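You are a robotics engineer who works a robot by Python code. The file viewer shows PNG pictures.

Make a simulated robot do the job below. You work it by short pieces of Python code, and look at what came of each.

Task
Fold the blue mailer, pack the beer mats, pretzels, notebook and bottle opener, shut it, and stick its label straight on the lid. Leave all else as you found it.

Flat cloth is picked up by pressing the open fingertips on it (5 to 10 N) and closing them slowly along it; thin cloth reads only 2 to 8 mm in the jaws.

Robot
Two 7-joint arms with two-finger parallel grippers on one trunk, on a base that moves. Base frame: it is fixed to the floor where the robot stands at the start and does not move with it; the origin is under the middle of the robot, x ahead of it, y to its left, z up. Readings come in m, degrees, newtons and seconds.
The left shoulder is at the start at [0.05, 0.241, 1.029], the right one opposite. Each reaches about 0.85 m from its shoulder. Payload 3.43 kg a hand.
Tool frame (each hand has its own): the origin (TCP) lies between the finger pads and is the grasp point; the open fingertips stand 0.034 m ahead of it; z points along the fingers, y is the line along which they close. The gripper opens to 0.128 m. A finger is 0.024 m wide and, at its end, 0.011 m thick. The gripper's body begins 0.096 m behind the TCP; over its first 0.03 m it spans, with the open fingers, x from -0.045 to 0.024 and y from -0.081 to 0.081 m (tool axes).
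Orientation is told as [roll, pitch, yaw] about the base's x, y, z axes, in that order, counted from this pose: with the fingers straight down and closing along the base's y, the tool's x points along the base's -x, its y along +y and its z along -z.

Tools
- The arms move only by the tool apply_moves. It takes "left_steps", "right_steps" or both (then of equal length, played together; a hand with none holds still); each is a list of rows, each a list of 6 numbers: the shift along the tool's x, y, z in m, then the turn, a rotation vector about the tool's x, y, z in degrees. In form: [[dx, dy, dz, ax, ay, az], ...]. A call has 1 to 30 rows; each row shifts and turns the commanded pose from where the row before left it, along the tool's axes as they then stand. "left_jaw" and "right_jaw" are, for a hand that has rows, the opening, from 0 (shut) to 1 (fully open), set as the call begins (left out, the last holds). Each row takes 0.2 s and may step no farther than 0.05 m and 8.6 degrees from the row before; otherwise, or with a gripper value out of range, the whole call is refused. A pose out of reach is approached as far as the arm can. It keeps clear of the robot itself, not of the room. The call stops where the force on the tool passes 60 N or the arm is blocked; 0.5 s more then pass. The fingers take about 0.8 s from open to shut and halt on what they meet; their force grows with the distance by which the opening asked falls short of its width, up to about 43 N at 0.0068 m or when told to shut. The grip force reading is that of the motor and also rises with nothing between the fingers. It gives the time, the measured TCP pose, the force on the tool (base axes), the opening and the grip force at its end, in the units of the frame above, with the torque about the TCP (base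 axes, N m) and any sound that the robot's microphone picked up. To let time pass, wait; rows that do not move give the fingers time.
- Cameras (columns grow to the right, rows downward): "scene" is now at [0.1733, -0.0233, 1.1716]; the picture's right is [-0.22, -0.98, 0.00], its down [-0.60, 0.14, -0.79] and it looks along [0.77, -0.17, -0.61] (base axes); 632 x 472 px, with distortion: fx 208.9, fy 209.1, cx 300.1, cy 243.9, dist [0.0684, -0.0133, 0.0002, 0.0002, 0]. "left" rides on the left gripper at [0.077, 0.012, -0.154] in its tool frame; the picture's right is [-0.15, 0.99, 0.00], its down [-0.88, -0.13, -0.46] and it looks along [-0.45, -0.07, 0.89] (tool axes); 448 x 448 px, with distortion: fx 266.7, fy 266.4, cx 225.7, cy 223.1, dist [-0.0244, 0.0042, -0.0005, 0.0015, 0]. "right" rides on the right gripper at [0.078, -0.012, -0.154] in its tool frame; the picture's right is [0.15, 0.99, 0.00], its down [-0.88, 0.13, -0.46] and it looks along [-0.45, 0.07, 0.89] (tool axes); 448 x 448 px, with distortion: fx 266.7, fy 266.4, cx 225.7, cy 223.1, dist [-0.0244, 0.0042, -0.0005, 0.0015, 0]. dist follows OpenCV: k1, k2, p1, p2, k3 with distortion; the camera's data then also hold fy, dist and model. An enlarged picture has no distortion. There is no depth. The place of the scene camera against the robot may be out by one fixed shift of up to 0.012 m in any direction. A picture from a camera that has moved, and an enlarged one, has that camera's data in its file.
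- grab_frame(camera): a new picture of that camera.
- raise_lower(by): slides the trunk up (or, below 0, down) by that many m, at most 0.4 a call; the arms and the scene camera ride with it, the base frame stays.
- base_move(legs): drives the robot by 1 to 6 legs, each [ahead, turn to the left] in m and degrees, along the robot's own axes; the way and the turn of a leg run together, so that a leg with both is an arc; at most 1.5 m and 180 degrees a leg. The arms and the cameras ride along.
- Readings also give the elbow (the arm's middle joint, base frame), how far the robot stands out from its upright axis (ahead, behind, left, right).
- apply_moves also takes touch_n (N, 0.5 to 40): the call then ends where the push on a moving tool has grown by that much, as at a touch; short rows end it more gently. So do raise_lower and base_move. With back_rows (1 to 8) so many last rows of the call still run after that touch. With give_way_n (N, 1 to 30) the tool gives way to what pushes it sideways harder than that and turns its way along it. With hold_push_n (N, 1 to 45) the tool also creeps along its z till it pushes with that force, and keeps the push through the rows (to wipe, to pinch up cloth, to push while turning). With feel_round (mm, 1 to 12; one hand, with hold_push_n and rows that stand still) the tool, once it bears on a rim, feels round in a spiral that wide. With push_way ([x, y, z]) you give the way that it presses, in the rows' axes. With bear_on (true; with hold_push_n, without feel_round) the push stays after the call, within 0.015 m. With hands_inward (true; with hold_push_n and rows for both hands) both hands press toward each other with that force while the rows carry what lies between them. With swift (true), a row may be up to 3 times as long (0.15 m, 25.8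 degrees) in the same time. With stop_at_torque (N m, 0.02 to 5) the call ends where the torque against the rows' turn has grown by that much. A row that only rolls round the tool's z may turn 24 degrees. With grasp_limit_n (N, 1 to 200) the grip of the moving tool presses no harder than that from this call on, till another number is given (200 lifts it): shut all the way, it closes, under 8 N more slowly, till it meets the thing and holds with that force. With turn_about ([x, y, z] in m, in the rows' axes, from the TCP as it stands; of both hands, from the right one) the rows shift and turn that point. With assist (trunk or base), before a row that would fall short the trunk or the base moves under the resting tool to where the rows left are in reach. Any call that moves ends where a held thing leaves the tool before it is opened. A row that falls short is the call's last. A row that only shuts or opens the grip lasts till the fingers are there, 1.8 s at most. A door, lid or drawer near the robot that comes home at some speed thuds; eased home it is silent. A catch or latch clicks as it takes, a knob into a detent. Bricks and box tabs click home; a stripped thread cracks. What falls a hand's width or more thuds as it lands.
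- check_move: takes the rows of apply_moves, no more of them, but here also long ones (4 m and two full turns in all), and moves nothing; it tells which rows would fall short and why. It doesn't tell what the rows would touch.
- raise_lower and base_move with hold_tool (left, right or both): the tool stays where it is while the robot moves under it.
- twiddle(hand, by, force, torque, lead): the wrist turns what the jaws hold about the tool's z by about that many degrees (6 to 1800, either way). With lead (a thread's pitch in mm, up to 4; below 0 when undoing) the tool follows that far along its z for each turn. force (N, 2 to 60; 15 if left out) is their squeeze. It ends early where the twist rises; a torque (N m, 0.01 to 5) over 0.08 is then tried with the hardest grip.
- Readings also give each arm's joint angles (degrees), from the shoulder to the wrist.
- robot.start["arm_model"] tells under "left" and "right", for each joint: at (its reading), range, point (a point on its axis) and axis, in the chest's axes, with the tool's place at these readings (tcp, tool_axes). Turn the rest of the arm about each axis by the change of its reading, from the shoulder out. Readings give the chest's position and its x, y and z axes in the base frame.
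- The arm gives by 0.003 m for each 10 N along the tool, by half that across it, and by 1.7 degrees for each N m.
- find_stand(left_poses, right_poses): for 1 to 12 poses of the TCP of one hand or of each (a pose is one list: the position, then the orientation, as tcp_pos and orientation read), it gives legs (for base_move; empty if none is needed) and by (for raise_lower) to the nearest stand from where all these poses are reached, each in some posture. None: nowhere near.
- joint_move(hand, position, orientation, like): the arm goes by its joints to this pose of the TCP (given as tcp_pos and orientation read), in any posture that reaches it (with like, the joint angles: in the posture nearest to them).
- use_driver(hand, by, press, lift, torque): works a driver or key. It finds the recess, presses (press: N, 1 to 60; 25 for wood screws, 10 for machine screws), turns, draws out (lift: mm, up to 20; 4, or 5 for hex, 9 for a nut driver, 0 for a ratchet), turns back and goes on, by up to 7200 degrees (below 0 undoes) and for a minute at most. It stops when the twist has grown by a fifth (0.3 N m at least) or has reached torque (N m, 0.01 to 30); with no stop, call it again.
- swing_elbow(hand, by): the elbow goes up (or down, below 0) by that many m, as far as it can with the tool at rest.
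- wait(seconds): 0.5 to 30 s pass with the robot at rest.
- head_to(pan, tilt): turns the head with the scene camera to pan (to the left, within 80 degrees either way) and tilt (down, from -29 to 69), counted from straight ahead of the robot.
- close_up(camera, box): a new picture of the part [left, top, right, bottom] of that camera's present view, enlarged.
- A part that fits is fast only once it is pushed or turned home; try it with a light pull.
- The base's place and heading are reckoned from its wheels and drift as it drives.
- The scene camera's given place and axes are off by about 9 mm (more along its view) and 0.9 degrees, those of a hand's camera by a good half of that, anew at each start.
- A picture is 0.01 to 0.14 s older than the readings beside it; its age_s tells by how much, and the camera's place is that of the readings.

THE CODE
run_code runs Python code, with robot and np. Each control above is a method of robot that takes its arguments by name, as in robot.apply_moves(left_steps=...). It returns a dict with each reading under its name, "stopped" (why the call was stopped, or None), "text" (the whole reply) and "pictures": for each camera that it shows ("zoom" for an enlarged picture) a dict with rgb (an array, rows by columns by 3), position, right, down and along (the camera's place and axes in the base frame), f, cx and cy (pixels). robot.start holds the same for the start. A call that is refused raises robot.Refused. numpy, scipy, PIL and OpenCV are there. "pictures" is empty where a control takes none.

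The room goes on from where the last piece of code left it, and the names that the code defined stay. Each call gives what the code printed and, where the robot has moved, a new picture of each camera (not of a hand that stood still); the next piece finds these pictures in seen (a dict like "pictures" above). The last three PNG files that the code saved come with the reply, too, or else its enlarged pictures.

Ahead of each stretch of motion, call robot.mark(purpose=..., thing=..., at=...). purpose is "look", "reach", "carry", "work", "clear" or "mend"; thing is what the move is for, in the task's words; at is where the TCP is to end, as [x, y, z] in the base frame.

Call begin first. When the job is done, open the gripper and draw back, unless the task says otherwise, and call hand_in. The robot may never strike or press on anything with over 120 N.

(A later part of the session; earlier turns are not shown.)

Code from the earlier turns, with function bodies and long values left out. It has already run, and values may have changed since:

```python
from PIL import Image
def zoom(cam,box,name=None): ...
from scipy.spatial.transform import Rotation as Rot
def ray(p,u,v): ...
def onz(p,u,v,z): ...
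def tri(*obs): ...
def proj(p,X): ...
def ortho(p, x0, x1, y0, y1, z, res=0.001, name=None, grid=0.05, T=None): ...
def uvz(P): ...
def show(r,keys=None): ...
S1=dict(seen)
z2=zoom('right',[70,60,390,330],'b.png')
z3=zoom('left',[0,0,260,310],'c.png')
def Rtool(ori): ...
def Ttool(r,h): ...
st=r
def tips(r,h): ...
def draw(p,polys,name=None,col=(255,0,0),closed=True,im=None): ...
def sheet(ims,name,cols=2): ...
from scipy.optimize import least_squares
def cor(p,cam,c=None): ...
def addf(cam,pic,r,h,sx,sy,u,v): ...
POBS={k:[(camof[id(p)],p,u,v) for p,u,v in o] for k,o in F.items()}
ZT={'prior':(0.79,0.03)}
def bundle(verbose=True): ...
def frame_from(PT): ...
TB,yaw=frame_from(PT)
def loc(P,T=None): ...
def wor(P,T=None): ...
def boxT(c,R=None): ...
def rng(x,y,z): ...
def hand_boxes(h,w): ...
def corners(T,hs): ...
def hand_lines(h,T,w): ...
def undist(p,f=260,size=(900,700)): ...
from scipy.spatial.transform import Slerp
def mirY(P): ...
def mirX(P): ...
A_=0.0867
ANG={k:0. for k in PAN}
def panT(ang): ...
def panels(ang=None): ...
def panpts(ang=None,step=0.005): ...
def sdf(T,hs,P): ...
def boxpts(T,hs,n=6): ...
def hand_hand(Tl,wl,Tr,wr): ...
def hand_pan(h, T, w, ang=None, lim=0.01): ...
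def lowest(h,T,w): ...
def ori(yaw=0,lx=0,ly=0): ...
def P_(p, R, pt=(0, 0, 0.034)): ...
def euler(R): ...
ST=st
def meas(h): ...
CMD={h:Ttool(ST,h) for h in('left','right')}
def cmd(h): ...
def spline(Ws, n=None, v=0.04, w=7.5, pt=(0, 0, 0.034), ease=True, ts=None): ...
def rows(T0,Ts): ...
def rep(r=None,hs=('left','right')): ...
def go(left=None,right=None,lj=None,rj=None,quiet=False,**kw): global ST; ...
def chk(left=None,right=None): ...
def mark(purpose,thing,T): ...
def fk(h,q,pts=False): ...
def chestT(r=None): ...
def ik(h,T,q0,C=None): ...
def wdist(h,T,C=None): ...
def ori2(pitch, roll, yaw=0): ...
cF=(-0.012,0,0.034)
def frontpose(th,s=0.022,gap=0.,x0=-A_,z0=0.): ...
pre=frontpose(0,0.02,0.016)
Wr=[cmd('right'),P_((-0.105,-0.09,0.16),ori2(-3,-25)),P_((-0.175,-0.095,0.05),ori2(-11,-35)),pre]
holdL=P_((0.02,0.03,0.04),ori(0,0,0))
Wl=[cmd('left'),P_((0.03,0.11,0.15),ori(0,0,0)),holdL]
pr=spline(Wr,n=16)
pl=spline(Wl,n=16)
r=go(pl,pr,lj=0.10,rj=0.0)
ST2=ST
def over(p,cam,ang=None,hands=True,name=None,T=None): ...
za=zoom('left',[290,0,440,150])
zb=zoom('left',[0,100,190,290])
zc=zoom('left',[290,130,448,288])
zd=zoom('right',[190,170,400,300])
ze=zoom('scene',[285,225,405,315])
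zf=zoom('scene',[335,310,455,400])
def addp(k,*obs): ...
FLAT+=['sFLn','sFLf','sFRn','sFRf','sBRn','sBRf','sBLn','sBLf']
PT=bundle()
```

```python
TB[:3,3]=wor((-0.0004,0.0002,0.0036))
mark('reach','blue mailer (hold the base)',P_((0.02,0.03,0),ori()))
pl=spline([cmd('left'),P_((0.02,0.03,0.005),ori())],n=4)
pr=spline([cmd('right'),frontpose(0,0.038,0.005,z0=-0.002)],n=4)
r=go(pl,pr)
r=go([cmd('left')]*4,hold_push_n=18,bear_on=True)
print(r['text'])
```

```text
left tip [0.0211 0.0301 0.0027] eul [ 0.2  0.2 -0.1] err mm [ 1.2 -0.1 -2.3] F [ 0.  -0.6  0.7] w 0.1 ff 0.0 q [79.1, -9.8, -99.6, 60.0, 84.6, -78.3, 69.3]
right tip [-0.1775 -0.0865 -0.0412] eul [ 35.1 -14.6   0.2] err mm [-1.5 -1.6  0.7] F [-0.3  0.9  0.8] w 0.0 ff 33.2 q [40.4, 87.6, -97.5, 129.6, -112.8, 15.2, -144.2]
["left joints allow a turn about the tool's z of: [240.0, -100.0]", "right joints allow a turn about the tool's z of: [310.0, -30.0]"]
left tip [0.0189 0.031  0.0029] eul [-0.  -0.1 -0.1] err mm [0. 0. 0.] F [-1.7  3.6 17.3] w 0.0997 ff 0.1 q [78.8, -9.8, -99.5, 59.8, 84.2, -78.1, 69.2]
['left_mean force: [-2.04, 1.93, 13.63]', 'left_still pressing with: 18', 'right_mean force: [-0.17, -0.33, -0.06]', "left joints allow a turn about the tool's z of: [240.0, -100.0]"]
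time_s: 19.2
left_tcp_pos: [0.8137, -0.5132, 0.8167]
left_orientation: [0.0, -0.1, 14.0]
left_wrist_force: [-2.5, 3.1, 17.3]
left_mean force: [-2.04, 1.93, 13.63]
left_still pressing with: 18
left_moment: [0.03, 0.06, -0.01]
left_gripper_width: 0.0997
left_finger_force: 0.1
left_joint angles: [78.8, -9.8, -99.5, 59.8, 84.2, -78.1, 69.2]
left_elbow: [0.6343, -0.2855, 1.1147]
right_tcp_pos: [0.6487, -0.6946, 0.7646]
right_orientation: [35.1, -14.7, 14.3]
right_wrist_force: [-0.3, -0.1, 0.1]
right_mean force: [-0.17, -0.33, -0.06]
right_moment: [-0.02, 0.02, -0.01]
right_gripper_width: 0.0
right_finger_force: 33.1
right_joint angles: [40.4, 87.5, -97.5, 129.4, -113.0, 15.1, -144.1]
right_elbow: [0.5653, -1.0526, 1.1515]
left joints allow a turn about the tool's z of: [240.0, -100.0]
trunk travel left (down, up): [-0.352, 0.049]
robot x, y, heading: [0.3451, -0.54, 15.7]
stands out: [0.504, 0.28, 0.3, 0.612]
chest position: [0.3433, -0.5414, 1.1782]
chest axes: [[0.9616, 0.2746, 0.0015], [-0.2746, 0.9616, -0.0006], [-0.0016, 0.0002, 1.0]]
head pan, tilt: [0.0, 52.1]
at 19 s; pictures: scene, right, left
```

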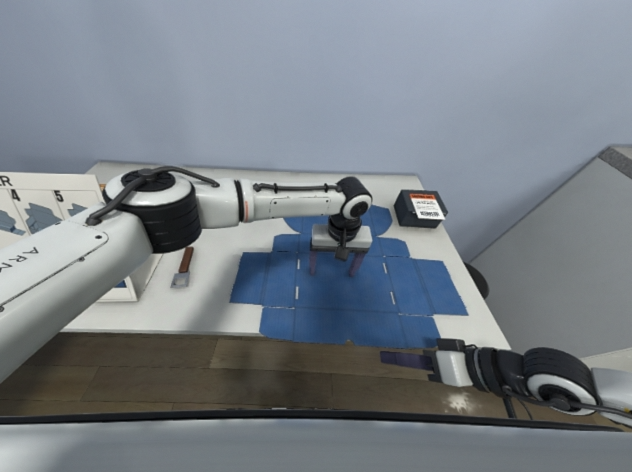

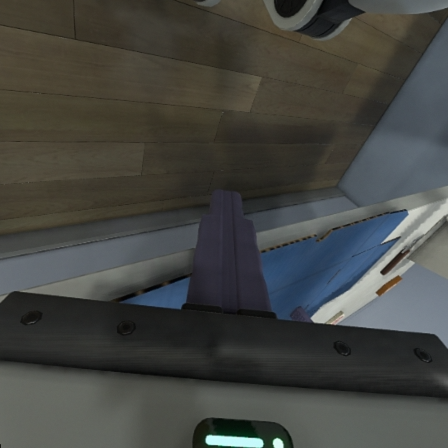

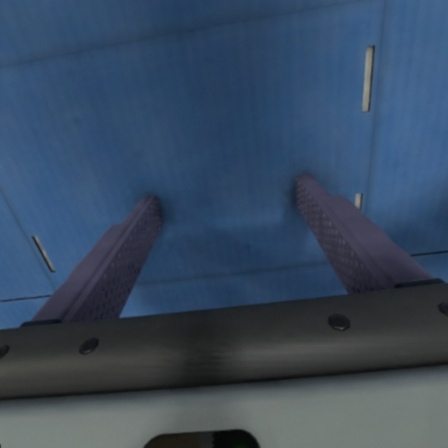

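```python
ZT['prior']=(0.7824,0.0007)
PT=bundle(False)
c=np.mean([PT[k] for k in FLAT if k[0]=='s'],0);print(loc(c),[loc(PT[k]) for k in('sFLn','sFRn','sBRf','sBLf','notch')])
TB[:3,3]=wor((loc(c)[0]+0.0005,loc(c)[1],0));TB[2,3]=0.7826
W=[cmd('right'),frontpose(0,0.028,0,x0=-A_+0.001,z0=-0.002)]+[frontpose(t,0.028-0.006*min(t/30,1),x0=-A_+0.001,z0=-0.001) for t in range(10,121,10)]
pr=spline(W,n=22,pt=cF)+[W[-1]]*3
print(np.round([T[:3,3]+T[:3,:3]@cF for T in pr[:6]],4))
mark('work','blue mailer (fold front wall)',W[-1])
r=go(right=pr);rep()
```

```text
[-0.0008  0.0001  0.0022] [array([-0.064 ,  0.1269,  0.0021]), array([-0.0644, -0.1262,  0.0022]), array([ 0.0623, -0.1273,  0.0022]), array([0.0629, 0.1273, 0.0022]), array([-0.1574, -0.0008,  0.0011])]
[[-0.1627 -0.085  -0.0378]
 [-0.161  -0.085  -0.0308]
 [-0.1604 -0.085  -0.0225]
 [-0.1602 -0.085  -0.014 ]
 [-0.1592 -0.085  -0.0056]
 [-0.1572 -0.085   0.0026]]
right tip [-0.0703 -0.0848  0.0512] eul [ 35.1 -15.2   0.1] err mm [-3.2  0.1  3. ] F [-2.5 -0.3  6.1] w 0.0 ff 33.2 q [57.0, 84.9, -84.7, 125.7, -84.9, 36.8, -154.4]
['left_mean force: [3.42, 1.8, 18.63]', 'left_still pressing with: 18', 'right_mean force: [-2.46, -0.72, 6.12]', "right joints allow a turn about the tool's z of: [320.0, -10.0]"]
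left tip [0.0238 0.0297 0.0005] eul [ 0.  -0.4  0.4] err mm [ 4.4 -1.2  0.4] F [ 3.8  0.6 17.4] w 0.1001 ff 0.2 q [78.5, -10.0, -99.6, 59.0, 83.7, -77.7, 69.3]
right tip [-0.0703 -0.0848  0.0512] eul [ 35.1 -15.2   0.1] err mm [-3.2  0.1  3. ] F [-2.5 -0.3  6.1] w 0.0 ff 33.2 q [57.0, 84.9, -84.7, 125.7, -84.9, 36.8, -154.4]
['left_mean force: [3.42, 1.8, 18.63]', 'left_still pressing with: 18', 'right_mean force: [-2.46, -0.72, 6.12]', "right joints allow a turn about the tool's z of: [320.0, -10.0]"]
at 24 s; pictures: scene, right
```

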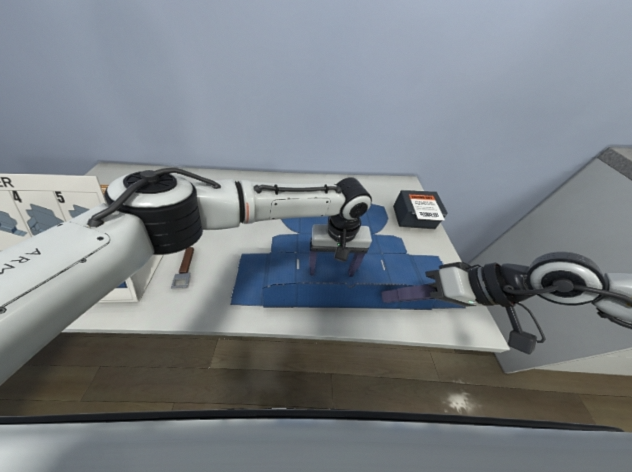

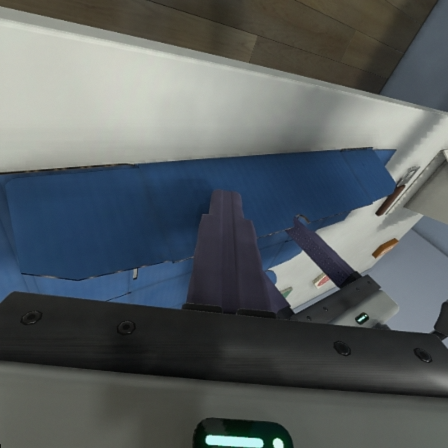

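```python
ze=zoom('scene',[215,215,485,350]);
over(ze,'scene',{'F':117},name='a.png')
over(undist(seen['right'],f=500,size=(900,700)),'right',{'F':117},name='b.png');
print(ST['chest position'],ST['chest axes'])
```

```text
[0.3452, -0.5429, 1.1825] [[0.9616, 0.2746, 0.0015], [-0.2746, 0.9616, -0.0006], [-0.0016, 0.0002, 1.0]]
at 24 s; pictures: a.png, b.png
```

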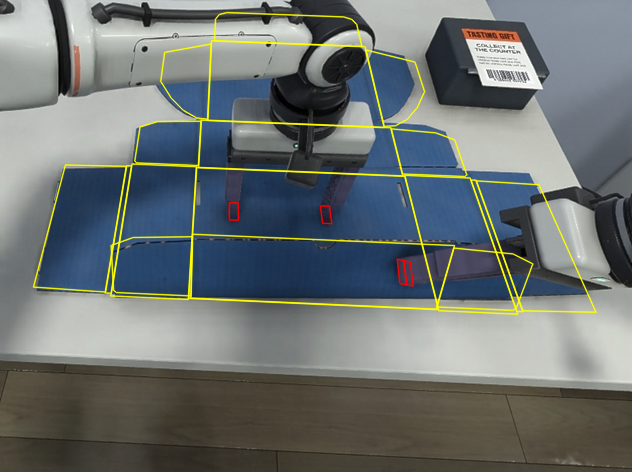

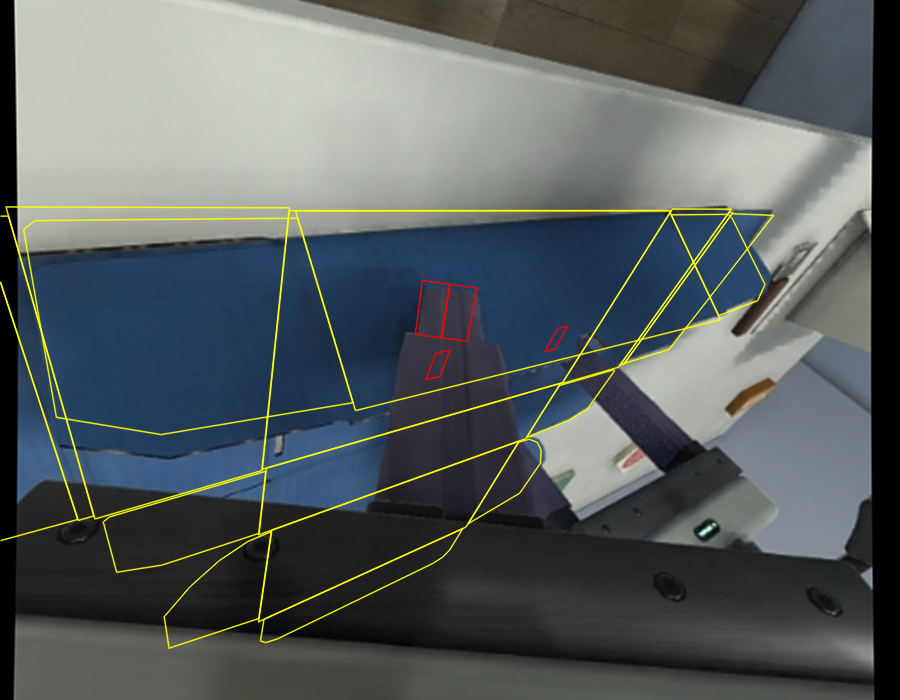

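```python
def camT(p): return boxT(p['position'],np.stack([p['right'],p['down'],p['along']],1))
MOUNT={h:np.linalg.inv(Ttool(st,h))@camT(S1[h]) for h in('left','right')}
def grab(c): return robot.grab_frame(camera=c)['pictures'][c]
gl=grab('left');gr=grab('right');gs=grab('scene')
for h,g in(('left',gl),('right',gr)):
    T=np.linalg.inv(TB)@camT(g)@np.linalg.inv(MOUNT[h]);print(h,T[:3,3]+T[:3,2]*.034,euler(T[:3,:3]))
print(gs['position'],S1['scene']['position'],gs['along'],S1['scene']['along'])
ze=zoom('scene',[290,240,420,330]);over(ze,'scene',{'F':117},name='a.png')
over(undist(gl,f=400,size=(700,700)),'left',{'F':117},name='b.png');
```

```text
left [0.024  0.0302 0.0007] [ 0.0384 -0.4853  0.4096]
right [-0.0693 -0.0843  0.053 ] [ 35.1445 -15.3553   0.1764]
[ 0.4985 -0.4976  1.3   ] [ 0.5001 -0.4978  1.2988] [ 0.5918  0.169  -0.7882] [ 0.5906  0.1691 -0.789 ]
at 24 s; pictures: a.png, b.png
```

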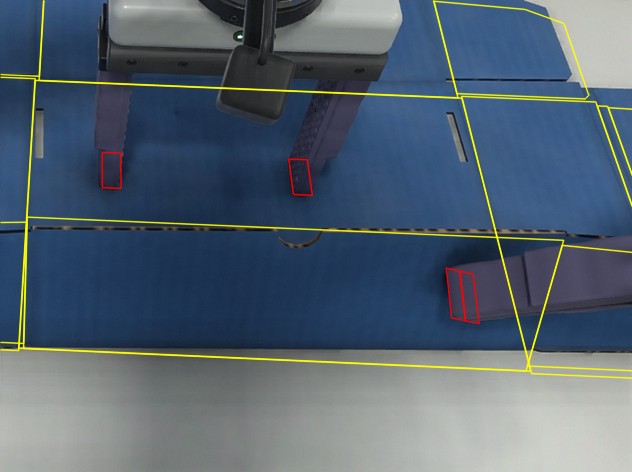

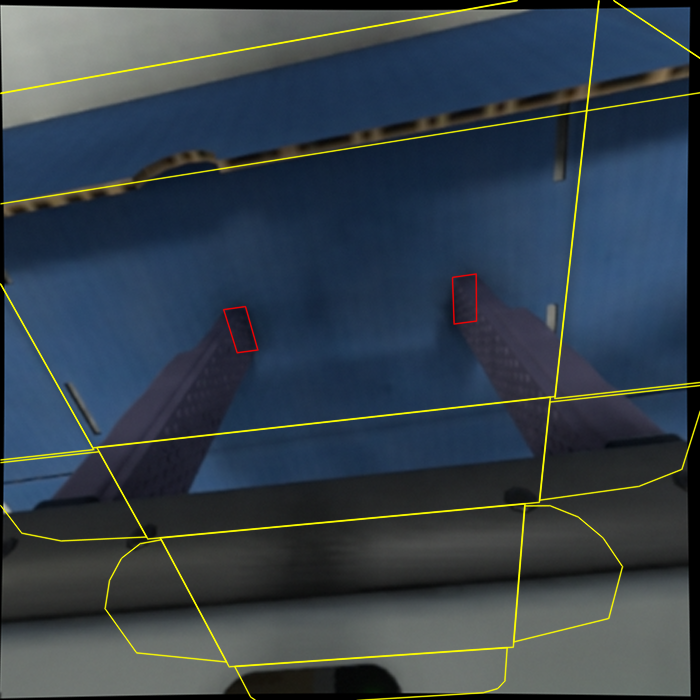

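```python
def fitbox(obs,free,ang0=None,pose=True,apply=True,lines=()):
    # obs: (cam,pic,u,v,panel,(x,y[,z])) ; lines: (cam,pic,u,v,panel,(x,y),(x2,y2)) point on an edge
    global TB
    a0={**ANG,**(ang0 or {})}
    def unpack(x):
        T=TB@boxT((x[0],x[1],0),Rot.from_euler('z',x[2],degrees=True).as_matrix()) if pose else TB
        a=dict(a0)
        for k,v in zip(free,x[3:]):
            for kk in k.split('+'):a[kk]=v
        return T,a
    def res(x):
        T,a=unpack(x);Ts=panT(a);o=[]
        for cam,p,u,v,k,xy in obs:
            q=cor(p,cam);X=wor((list(xy)+[0])[:3],T@Ts[k]);o+=list((proj(q,X)[0]-(u,v))*np.linalg.norm(X-q['position'])/p['f']*1000)
        for cam,p,u,v,k,xy,xy2 in lines:
            q=cor(p,cam);X=wor([(list(xy)+[0])[:3],(list(xy2)+[0])[:3]],T@Ts[k]);oo,d=ray(q,u,v);n=np.cross(d,X[1]-X[0]);o.append((X[0]-oo)@n/np.linalg.norm(n)*1000)
        return np.r_[o,x[0]*10,x[1]*10,x[2]*0.02,(x[3:]-[a0[k.split('+')[0]] for k in free])*0.005]
    s_=least_squares(res,np.r_[0,0,0,[a0[k.split('+')[0]] for k in free]],loss='soft_l1',x_scale=[.001,.001,.3]+[1]*len(free));T,a=unpack(s_.x)
    print('shift',s_.x[:3].round(4),{k:round(v,1) for k,v in zip(free,s_.x[3:])},'res mm',np.round(s_.fun[:2*len(obs)+len(lines)],1))
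    if apply:TB=T;ANG.update(a)
    return T,a
TB0=TB.copy()
mark('clear','blue mailer (front wall)',frontpose(68))
pr=spline([cmd('right'),frontpose(95,x0=-A_+0.004),frontpose(68,x0=-A_+0.004)],n=6,pt=cF)+[frontpose(68,x0=-A_+0.004)]*2
r=go(right=pr)
ze=zoom('scene',[215,215,485,350],'a.png');
```

```text
right tip [-0.1207 -0.0858  0.0496] eul [ 34.9 -15.1   0.3] err mm [-1.2 -0.8 -2.4] F [-1.   0.4  0.1] w 0.0 ff 33.7 q [53.3, 92.4, -86.9, 134.2, -89.6, 32.1, -152.8]
['left_mean force: [3.14, 2.52, 17.66]', 'left_still pressing with: 18', 'right_mean force: [-0.75, 0.01, -0.14]', "right joints allow a turn about the tool's z of: [320.0, -20.0]"]
at 27 s; pictures: scene, right, a.png
```

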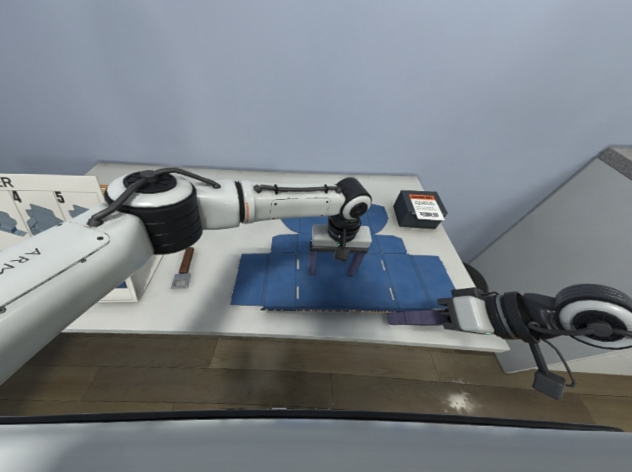

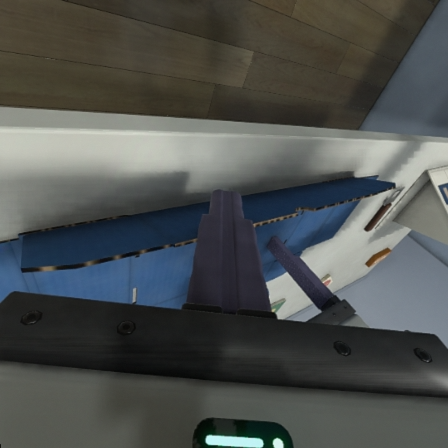

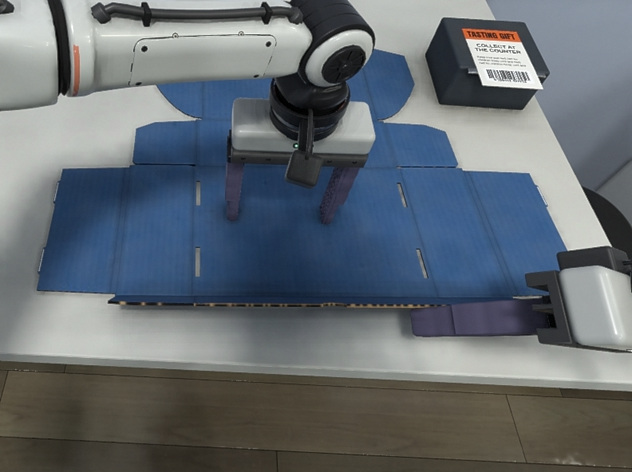

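```python
SLOT={'FLn':(-.0638,.127),'FLf':(-.0286,.127),'FRn':(-.0638,-.127),'FRf':(-.0286,-.127),'BRn':(.0286,-.127),'BRf':(.0634,-.127),'BLn':(.0286,.127),'BLf':(.0634,.127)}
obs=[('scene',ze,u,v,'base',SLOT[k]) for k,u,v in [('FLn',197,276),('FLf',197,247),('BLn',198,205),('BLf',198,181),('FRn',425,279),('FRf',418,249),('BRn',406,207),('BRf',401,183)]]
obs+=[('scene',ze,37,290,'IL',(-.082,.302)),('scene',ze,62,169,'IL',(.082,.302)),('scene',ze,528,173,'IR',(.082,-.302)),('scene',ze,195,303,'F',(-.169,.131))]
fitbox(obs,['F'],{'F':70})
zr=zoom('right',[130,150,330,300]);gl=grab('left')
sheet([over(zr,'right'),zr['rgb'],over(undist(gl,f=260,size=(448,448)),'left')],'a.png')
over(ze,'scene',name='b.png');rep()
```

```text
shift [0.0066 0.0002 2.124 ] {'F': np.float64(64.2)} res mm [ 0.3  0.3  0.7  0.3  0.1 -0.5  0.4 -0.1  1.7 -0.8  0.1  0.6 -0.1 -0.3 -2.5  0.1 -2.8  0.9 -0.5 -2.2  4.2 -0.6 -2.3 -0. ]
left tip [0.0183 0.0288 0.0005] eul [-0.1 -0.3 -1.8] err mm [ 4.4 -1.4  0.4] F [ 3.9  1.4 18.4] w 0.1001 ff 0.0 q [78.5, -10.0, -99.6, 59.1, 83.7, -77.7, 69.3]
right tip [-0.1304 -0.0812  0.0496] eul [ 34.9 -15.1  -1.8] err mm [-1.2 -0.8 -2.4] F [-1.   0.4  0.1] w 0.0 ff 33.7 q [53.3, 92.4, -86.9, 134.2, -89.6, 32.1, -152.8]
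['left_mean force: [3.14, 2.52, 17.66]', 'left_still pressing with: 18', 'right_mean force: [-0.75, 0.01, -0.14]', "right joints allow a turn about the tool's z of: [320.0, -20.0]"]
at 27 s; pictures: a.png, b.png
```

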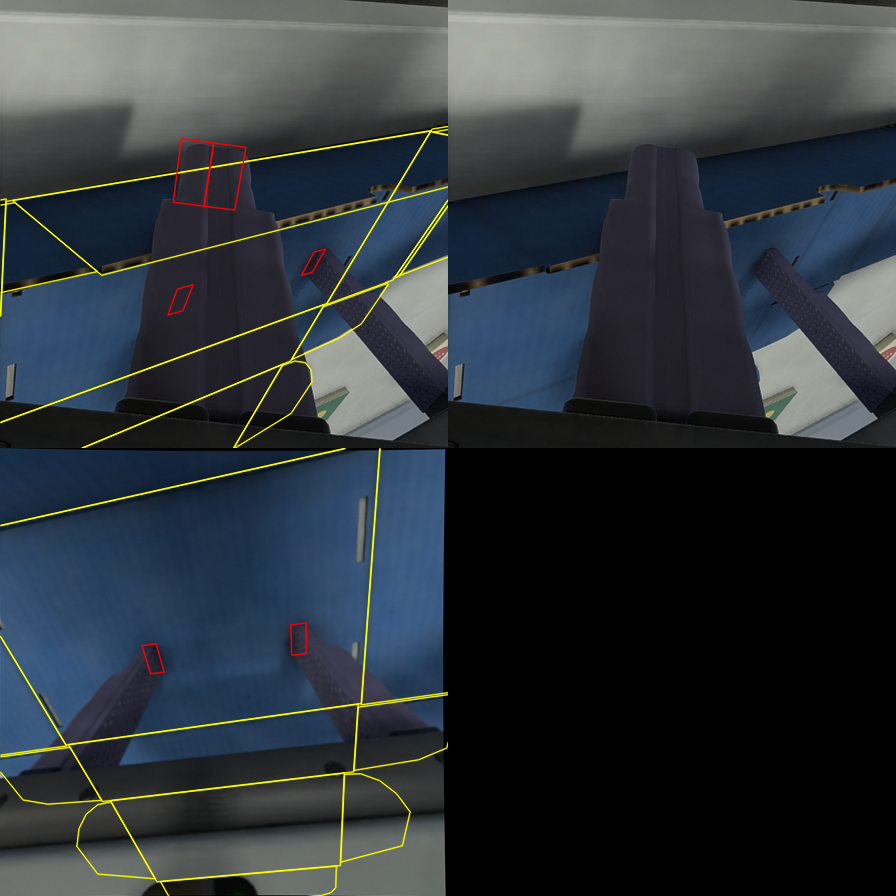

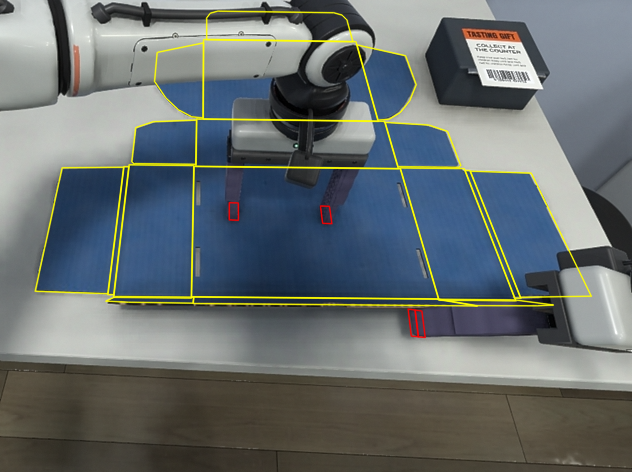

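```python
YF=-0.05
W=[cmd('right')]+[frontpose(t,0.02) for t in(85,105,125,137,147)]
print([hand_hand(meas('left'),0.1,T,0) for T in W[-2:]])
mark('work','blue mailer (crease front wall)',W[-1])
r=go(right=spline(W,n=12,pt=cF)+[W[-1]]*3)
ze=zoom('scene',[215,215,485,350]);over(ze,'scene',{'F':147},name='a.png');rep(hs=['left'])
```

```text
[(0.0433, 'house', 'body'), (0.0359, 'house', 'body')]
right tip [-0.0489 -0.0512  0.0341] eul [ 35.  -15.3   0.1] err mm [-3.  -1.2  3.3] F [-7.  -4.6 10.7] w 0.0 ff 33.0 q [58.7, 74.9, -85.9, 119.8, -88.8, 38.0, -150.5]
['left_mean force: [3.82, 1.99, 18.29]', 'left_still pressing with: 18', 'right_mean force: [-6.02, -5.67, 12.21]', "right joints allow a turn about the tool's z of: [320.0, -20.0]"]
left tip [0.0183 0.0288 0.0005] eul [-0.1 -0.5 -1.8] err mm [ 4.3 -1.4  0.4] F [ 5.   0.4 18.2] w 0.1001 ff 0.2 q [78.4, -10.1, -99.6, 58.9, 83.6, -77.6, 69.1]
['left_mean force: [3.82, 1.99, 18.29]', 'left_still pressing with: 18', 'right_mean force: [-6.02, -5.67, 12.21]', "right joints allow a turn about the tool's z of: [320.0, -20.0]"]
at 30 s; pictures: scene, right, a.png
```

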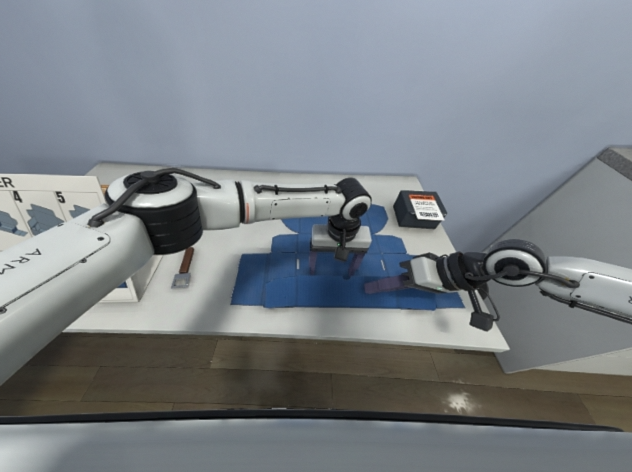

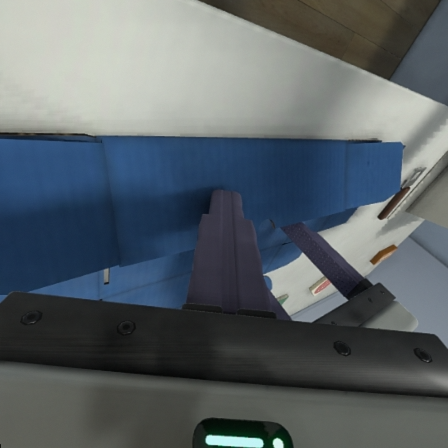

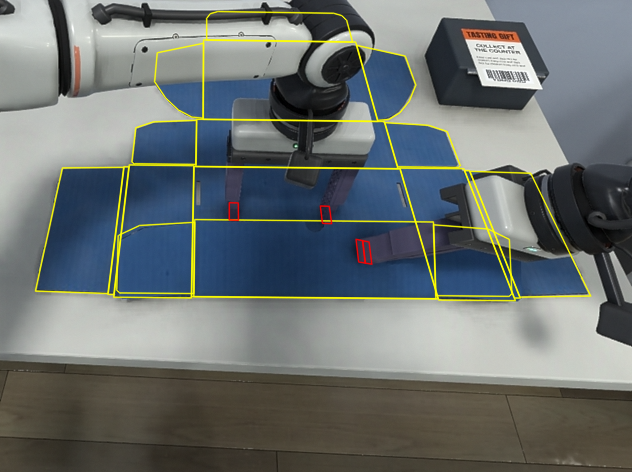

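```python
W=[cmd('right')]+[frontpose(t,0.02) for t in(130,110,90)]+[frontpose(74,0.005,0.004)]
mark('clear','blue mailer (front wall)',W[-1])
r=go(right=spline(W,n=9,pt=cF)+[W[-1]]*2)
ze=zoom('scene',[215,215,485,350]);gl=grab('left')
over(ze,'scene',{'F':80},name='a.png')
sheet([over(undist(seen['right'] if False else grab('right'),f=300,size=(500,500)),'right',{'F':80}),over(undist(gl,f=300,size=(500,500)),'left',{'F':80})],'b.png')
```

```text
right tip [-0.1246 -0.0512  0.0701] eul [ 34.8 -15.2  -0.1] err mm [-1.1 -1.1 -1.1] F [-0.8 -0.3  0.5] w 0.0 ff 33.6 q [57.1, 88.1, -85.3, 137.1, -94.5, 37.1, -143.4]
['left_mean force: [3.16, 2.54, 17.66]', 'left_still pressing with: 18', 'right_mean force: [-0.1, -0.3, 0.12]', "right joints allow a turn about the tool's z of: [310.0, -20.0]"]
at 33 s; pictures: scene, right, a.png, b.png
```

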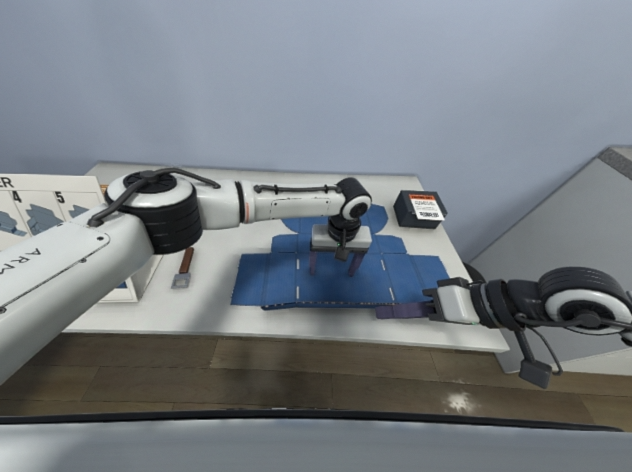

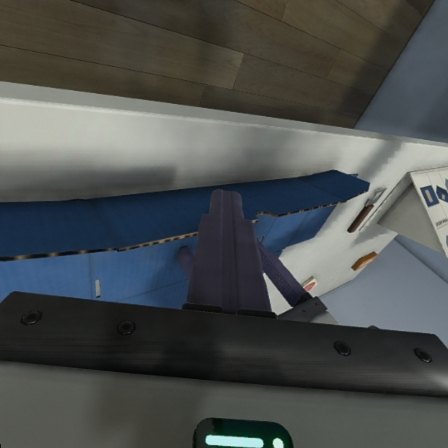

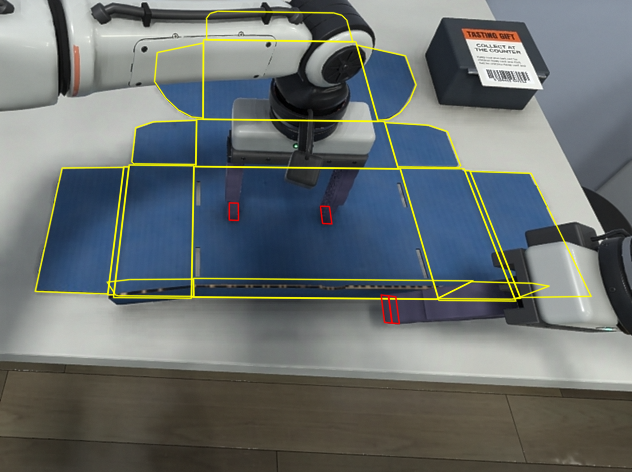

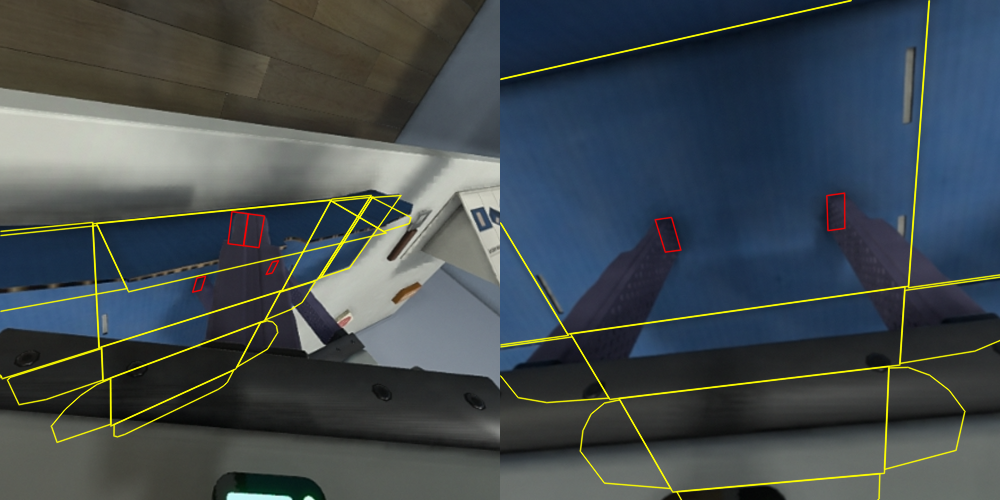

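```python
zl=zoom('scene',[245,275,350,330]);zr=zoom('scene',[345,275,450,330]);z_r=zoom('right',[0,150,200,300]);z_r2=zoom('right',[230,140,390,260])
sheet([zl['rgb'],zr['rgb'],z_r['rgb'],z_r2['rgb']],'a.png')
sheet([over(zl,'scene',{'F':74,'EFL':-6,'EFR':-6}),over(zr,'scene',{'F':74,'EFL':-6,'EFR':-6}),over(z_r,'right',{'F':74,'EFL':-6,'EFR':-6}),over(z_r2,'right',{'F':74,'EFL':-6,'EFR':-6})],'b.png')
```

```text
at 33 s; pictures: a.png, b.png
```

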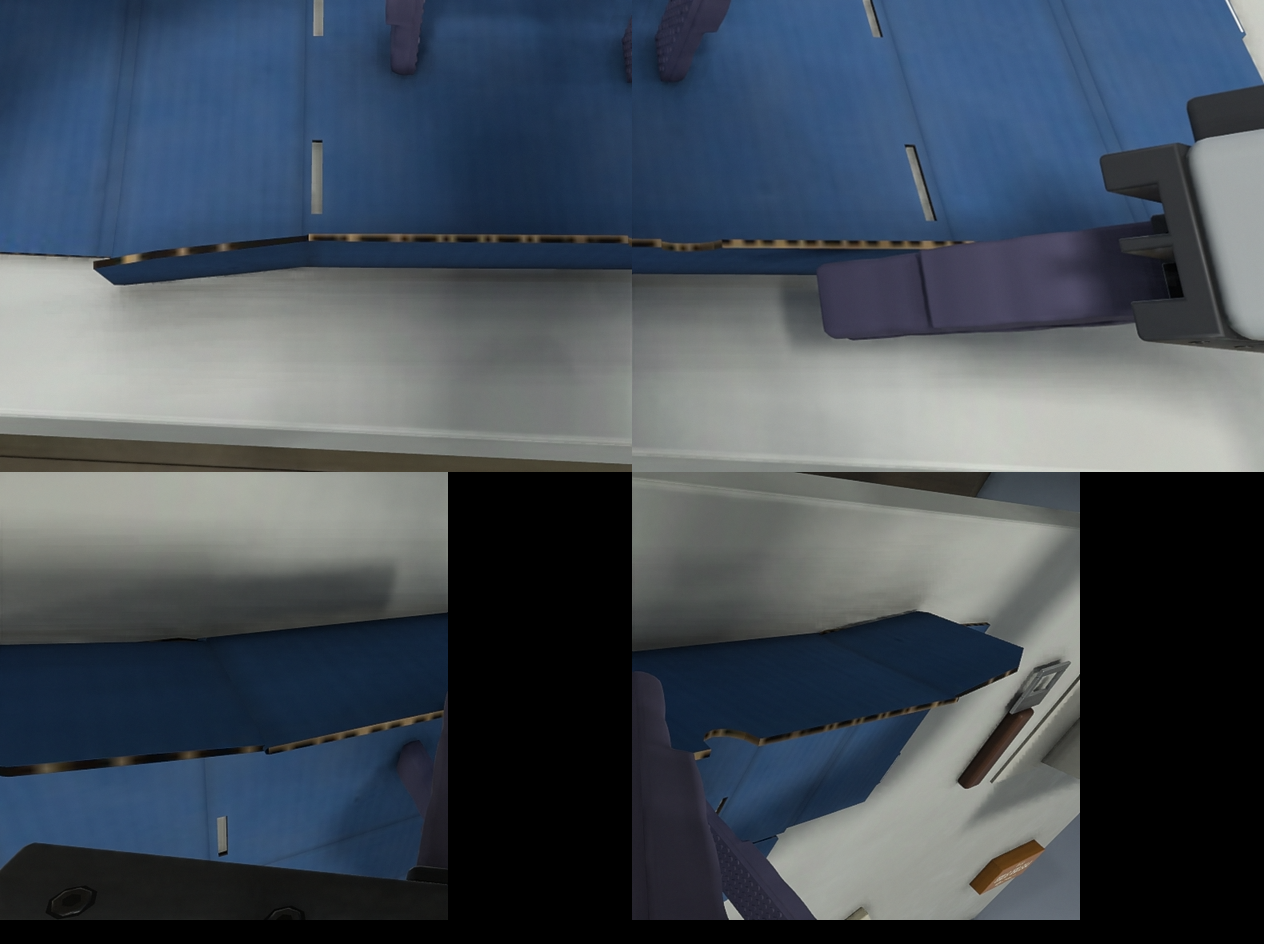

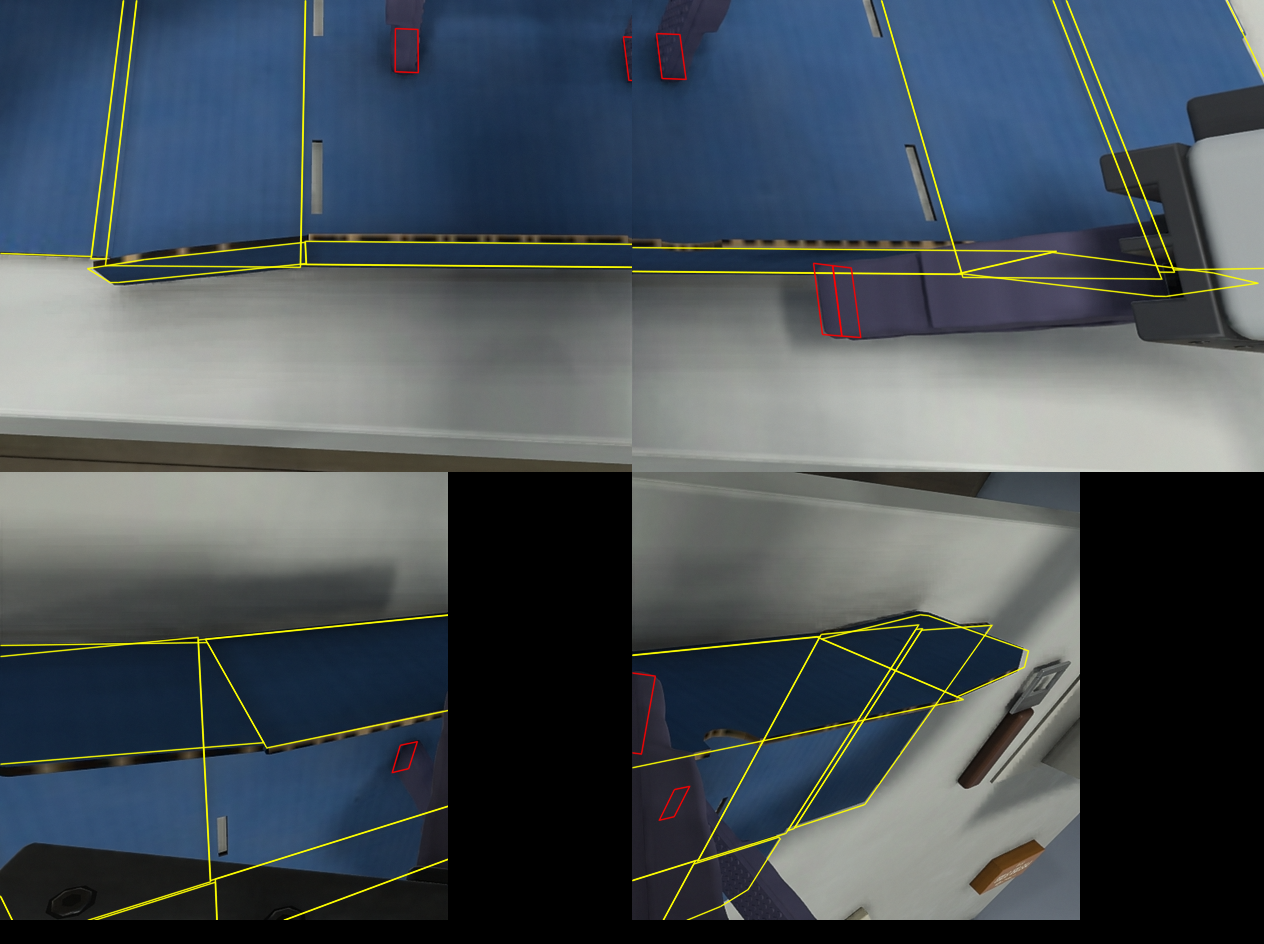

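```python
ANG.update(F=75,EFL=-5,EFR=-5)
C=chestT();C[2,3]-=0.08;print(C[:3,3])
def Ry(a):return Rot.from_euler('y',a,degrees=True).as_matrix()
def Rx(a):return Rot.from_euler('x',a,degrees=True).as_matrix()
def Rz(a):return Rot.from_euler('z',a,degrees=True).as_matrix()
def about(p,R): p=np.array(p,float);return boxT(p-R@p,R)
dF=np.array([-np.cos(np.radians(75)),0,np.sin(np.radians(75))])
pinchL=P_(np.array([-A_,0,0])+0.022*dF,ori(-90,-15,0))
SH=boxT((-0.055,0.07,0))
LIFT=SH@boxT((0,0,0.14))@about((-A_,0,0),Ry(13)@Rx(-8))
def side(h,pitch,yaw=0): # hand from the side, camera up; yaw>0: wrist toward the robot
    s_=1 if h=='left' else -1
    return Rz(s_*yaw)@ori(90*s_,0,s_*(90-pitch))
holdL=P_((-0.025,-0.01,0),ori(0,-28,0),(0.012,0,0.034))
q=np.array(ST['left_joint angles'])
for nm,T in(('pinch',pinchL),('lift',LIFT@pinchL),('down',SH@pinchL),('hold',SH@holdL)):
    q,e=ik('left',T,q,C);print(nm,round(wdist('left',T,C),3),q.round(0),round(e,1))
def backpose(th,r_=0.066,Y=-0.105,pitch=20,yaw=0,off=0.016):
    t=np.radians(th);return P_((A_+r_*np.cos(t)+off*np.sin(t),Y,r_*np.sin(t)-off*np.cos(t)),side('right',pitch,yaw))
under=P_((A_+0.072,-0.105,0.028),side('right',10))
wait_=P_((0.06,-0.25,0.04),side('right',20,30))
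q=np.array(ST['right_joint angles'])
for nm,T in[('wait',wait_),('pre',SH@P_((A_+0.072,-0.225,0.03),side('right',10,15))),('under',SH@under)]+[(t,SH@backpose(t)) for t in(60,90,120,145)]:
    q,e=ik('right',T,q,C);_,PP=fk('right',q,True);print(nm,round(wdist('right',T,C),3),q.round(0),round(e,1),'elbow',wor(PP[3],C).round(2),lowest('right',T,0))
for t in(45,60,90,110,120,130,145):
    print(t,hand_pan('right',backpose(t),0,{'B':t}),hand_pan('left',holdL,0.09,{'B':t}),hand_hand(holdL,0.09,backpose(t),0))
```

```text
[-0.4431  0.1333  0.3182]
pinch 0.441 [  95.  -12. -100.   95.   79.  -84.   19.] 0.0
lift 0.374 [101.   8. -78. 112. 101. -91.  18.] 0.0
down 0.353 [ 89.  -3. -97. 117.  73. -92.  31.] 0.0
hold 0.378 [  66.   -2.  -88.  111.   41. -109.  103.] 0.0
wait 0.522 [  47.   78.  -72.   70.  -10.   63. -110.] 0.0 elbow [-0.33 -0.41  0.26] (0.0287, 'tip+')
pre 0.578 [  53.   53.  -72.   45.  -14.   81. -113.] 0.0 elbow [-0.23 -0.34  0.2 ] (0.0083, 'body')
under 0.587 [  59.   38.  -76.   40.  -21.   86. -111.] 0.0 elbow [-0.17 -0.29  0.19] (0.0063, 'body')
60 0.536 [ 61.  51. -74.  65. -30.  73. -99.] 0.0 elbow [-0.21 -0.34  0.22] (0.0379, 'tip+')
90 0.503 [ 59.  58. -73.  77. -30.  69. -97.] 0.0 elbow [-0.24 -0.36  0.23] (0.0547, 'tip+')
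120 0.473 [ 55.  64. -72.  86. -30.  65. -97.] 0.0 elbow [-0.26 -0.38  0.24] (0.0539, 'tip+')
145 0.456 [ 51.  67. -71.  91. -29.  63. -99.] 0.0 elbow [-0.28 -0.39  0.24] (0.0397, 'tip+')
45 {'B': (-0.0043, 'tip-'), 'Lid': (0.003, 'tip-'), 'DR': (0.0002, 'tip+'), 'EBR': (-0.0062, 'fin-')} {'base': (0.0015, 'tip+')} (0.1446, 'tip-', 'tip-')
60 {'B': (-0.0032, 'tip-'), 'Lid': (0.0022, 'tip-'), 'DR': (-0.0001, 'tip-'), 'EBR': (-0.0083, 'fin-')} {'base': (0.0015, 'tip+')} (0.1361, 'tip-', 'tip-')
90 {'B': (0.005, 'tip-'), 'Lid': (0.005, 'tip-'), 'DR': (-0.001, 'fin-'), 'EBR': (-0.001, 'fin-')} {'base': (0.0015, 'tip+')} (0.1134, 'tip-', 'tip-')
110 {'B': (0.002, 'tip-'), 'Lid': (0.0093, 'tip-'), 'DR': (0.0065, 'fin-'), 'EBR': (0.0021, 'fin-')} {'base': (0.0015, 'tip+')} (0.095, 'tip-', 'tip-')
120 {'B': (0.0024, 'tip-'), 'DR': (0.0095, 'fin-'), 'EBR': (0.0036, 'fin-')} {'base': (0.0015, 'tip+')} (0.085, 'tip-', 'tip-')
130 {'B': (0.0008, 'tip-'), 'EBR': (0.0053, 'tip-')} {'base': (0.0015, 'tip+'), 'Lid': (-0.0074, 'wrist'), 'T': (-0.0228, 'wrist')} (0.0751, 'tip-', 'tip-')
145 {'B': (0.0015, 'tip-'), 'EBR': (0.0067, 'tip-')} {'base': (0.0015, 'tip+'), 'Lid': (-0.0103, 'body'), 'T': (-0.0044, 'wrist')} (0.0615, 'tip-', 'tip-')
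at 33 s; pictures: none, as the robot has not moved
```

```python
UP=boxT((0,0,0.08))
wait_=P_((0.05,-0.335,0.045),side('right',20,40))
def mixR(Ra,Rb,t): return Slerp([0,1],Rot.from_matrix([Ra,Rb]))(t).as_matrix()
def via(T0,T1,pts,ts,pt=(0,0,0.034)):
    return [T0]+[P_(p,mixR(T0[:3,:3],T1[:3,:3],t),pt) for p,t in zip(pts,ts)]+[T1]
CMD['left']=Ttool(ST,'left')
Wl=via(cmd('left'),UP@pinchL,[(0.015,0.027,0.04),(-0.01,0.02,0.10),(-0.06,0.008,0.112)],[0.05,0.35,0.75])
Wr=via(cmd('right'),UP@wait_,[(-0.135,-0.15,0.115),(-0.06,-0.29,0.128)],[0.25,0.7])
pl=spline(Wl,n=18);pr=spline(Wr,n=18)
def clear(h,path,w,ang=None,lim=0.008,T=None):
    o={}
    for i,A in enumerate(path):
        A=A if T is None else np.linalg.inv(T)@A
        for k,v in hand_pan(h,A,w,ang,lim).items():
            if k not in o or v[0]<o[k][0]:o[k]=v+(i,)
    return o
def rowmax(h,p): r_=np.array(rows(cmd(h),p));return np.linalg.norm(r_[:,:3],axis=1).max().round(3),np.linalg.norm(r_[:,3:],axis=1).max().round(1)
print(rowmax('left',pl),rowmax('right',pr))
print(clear('left',pl,0.08),clear('right',pr,0),min(hand_hand(a,0.08,b,0) for a,b in zip(pl,pr)))
print(clear('left',[boxT((0,0,z))@pinchL for z in np.linspace(0.08,0,9)],0.07,lim=0.03))
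print(chk(pl,pr))
```

```text
(np.float64(0.024), np.float64(5.6)) (np.float64(0.028), np.float64(7.8))
{} {'F': (0.0068, 'tip-', 0)} (0.1083, 'cam', 'body')
{'F': (0.0184, 'tip-', 1)}
every row is in reach
at 33 s; pictures: scene
```

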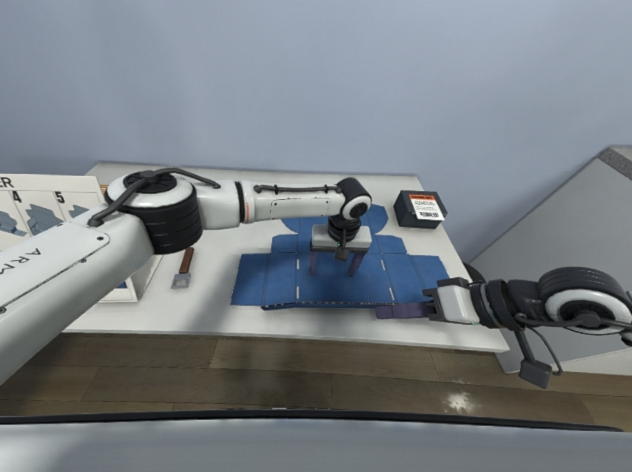

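```python
mark('reach','blue mailer (front wall)',pinchL)
r=go(pl,pr,lj=0.07)
def sync(hs=('left','right')):
    for h in hs:CMD[h]=Ttool(ST,h)
```

```text
left tip [-0.0954  0.0034  0.0921] eul [ 14.6   0.  -90.3] err mm [-2.7  3.4 -9.1] F [ 0.4 -0.1  0. ] w 0.07 ff 0.1 q [94.0, -12.1, -100.9, 96.0, 78.7, -82.7, 19.8]
right tip [ 0.051  -0.3357  0.1238] eul [  -0.4   69.9 -130.3] err mm [ 1.1 -0.7 -1.1] F [-0.4  1.3 -0.1] w 0.0 ff 33.5 q [61.3, 82.7, -94.4, 63.8, 2.9, 65.3, -115.5]
["left joints allow a turn about the tool's z of: [190.0, -170.0]", "right joints allow a turn about the tool's z of: [290.0, -50.0]"]
at 37 s; pictures: scene, right, left
```

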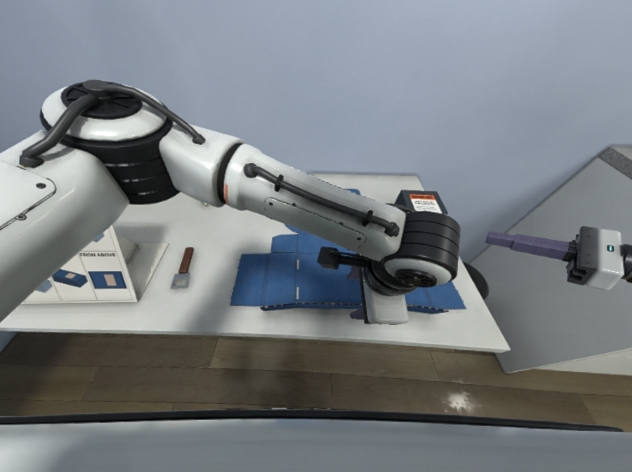

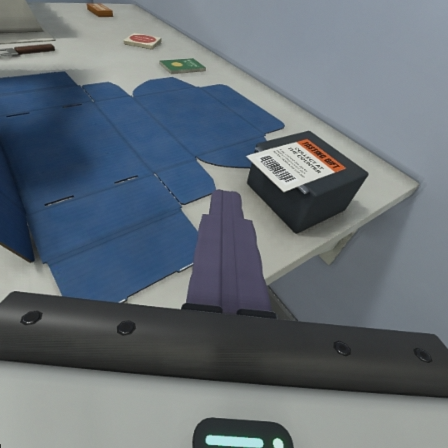

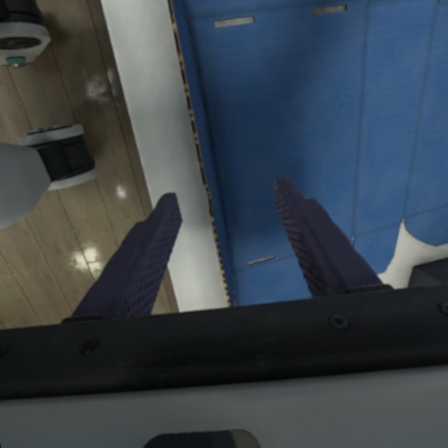

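```python
sync()
S3=dict(seen);ST3=ST
zlab_r=zoom('right',[240,120,375,240],'a.png');zit_r=zoom('right',[60,0,220,100],'b.png')
r=robot.raise_lower(by=-0.07);ST=r;sync();rep()
```

```text
left tip [-0.0964  0.0015  0.0225] eul [ 14.5   0.  -90.2] err mm [0. 0. 0.] F [0.7 0.1 0.1] w 0.07 ff 0.1 q [94.0, -12.1, -100.7, 95.9, 78.8, -82.8, 19.7]
right tip [ 0.0524 -0.336   0.0549] eul [   0.1   69.8 -129.9] err mm [0. 0. 0.] F [-0.4  0.5 -0.7] w 0.0 ff 33.4 q [63.1, 82.8, -96.2, 64.1, 3.0, 65.1, -115.6]
at 38 s; pictures: scene, right, left, a.png, b.png
```

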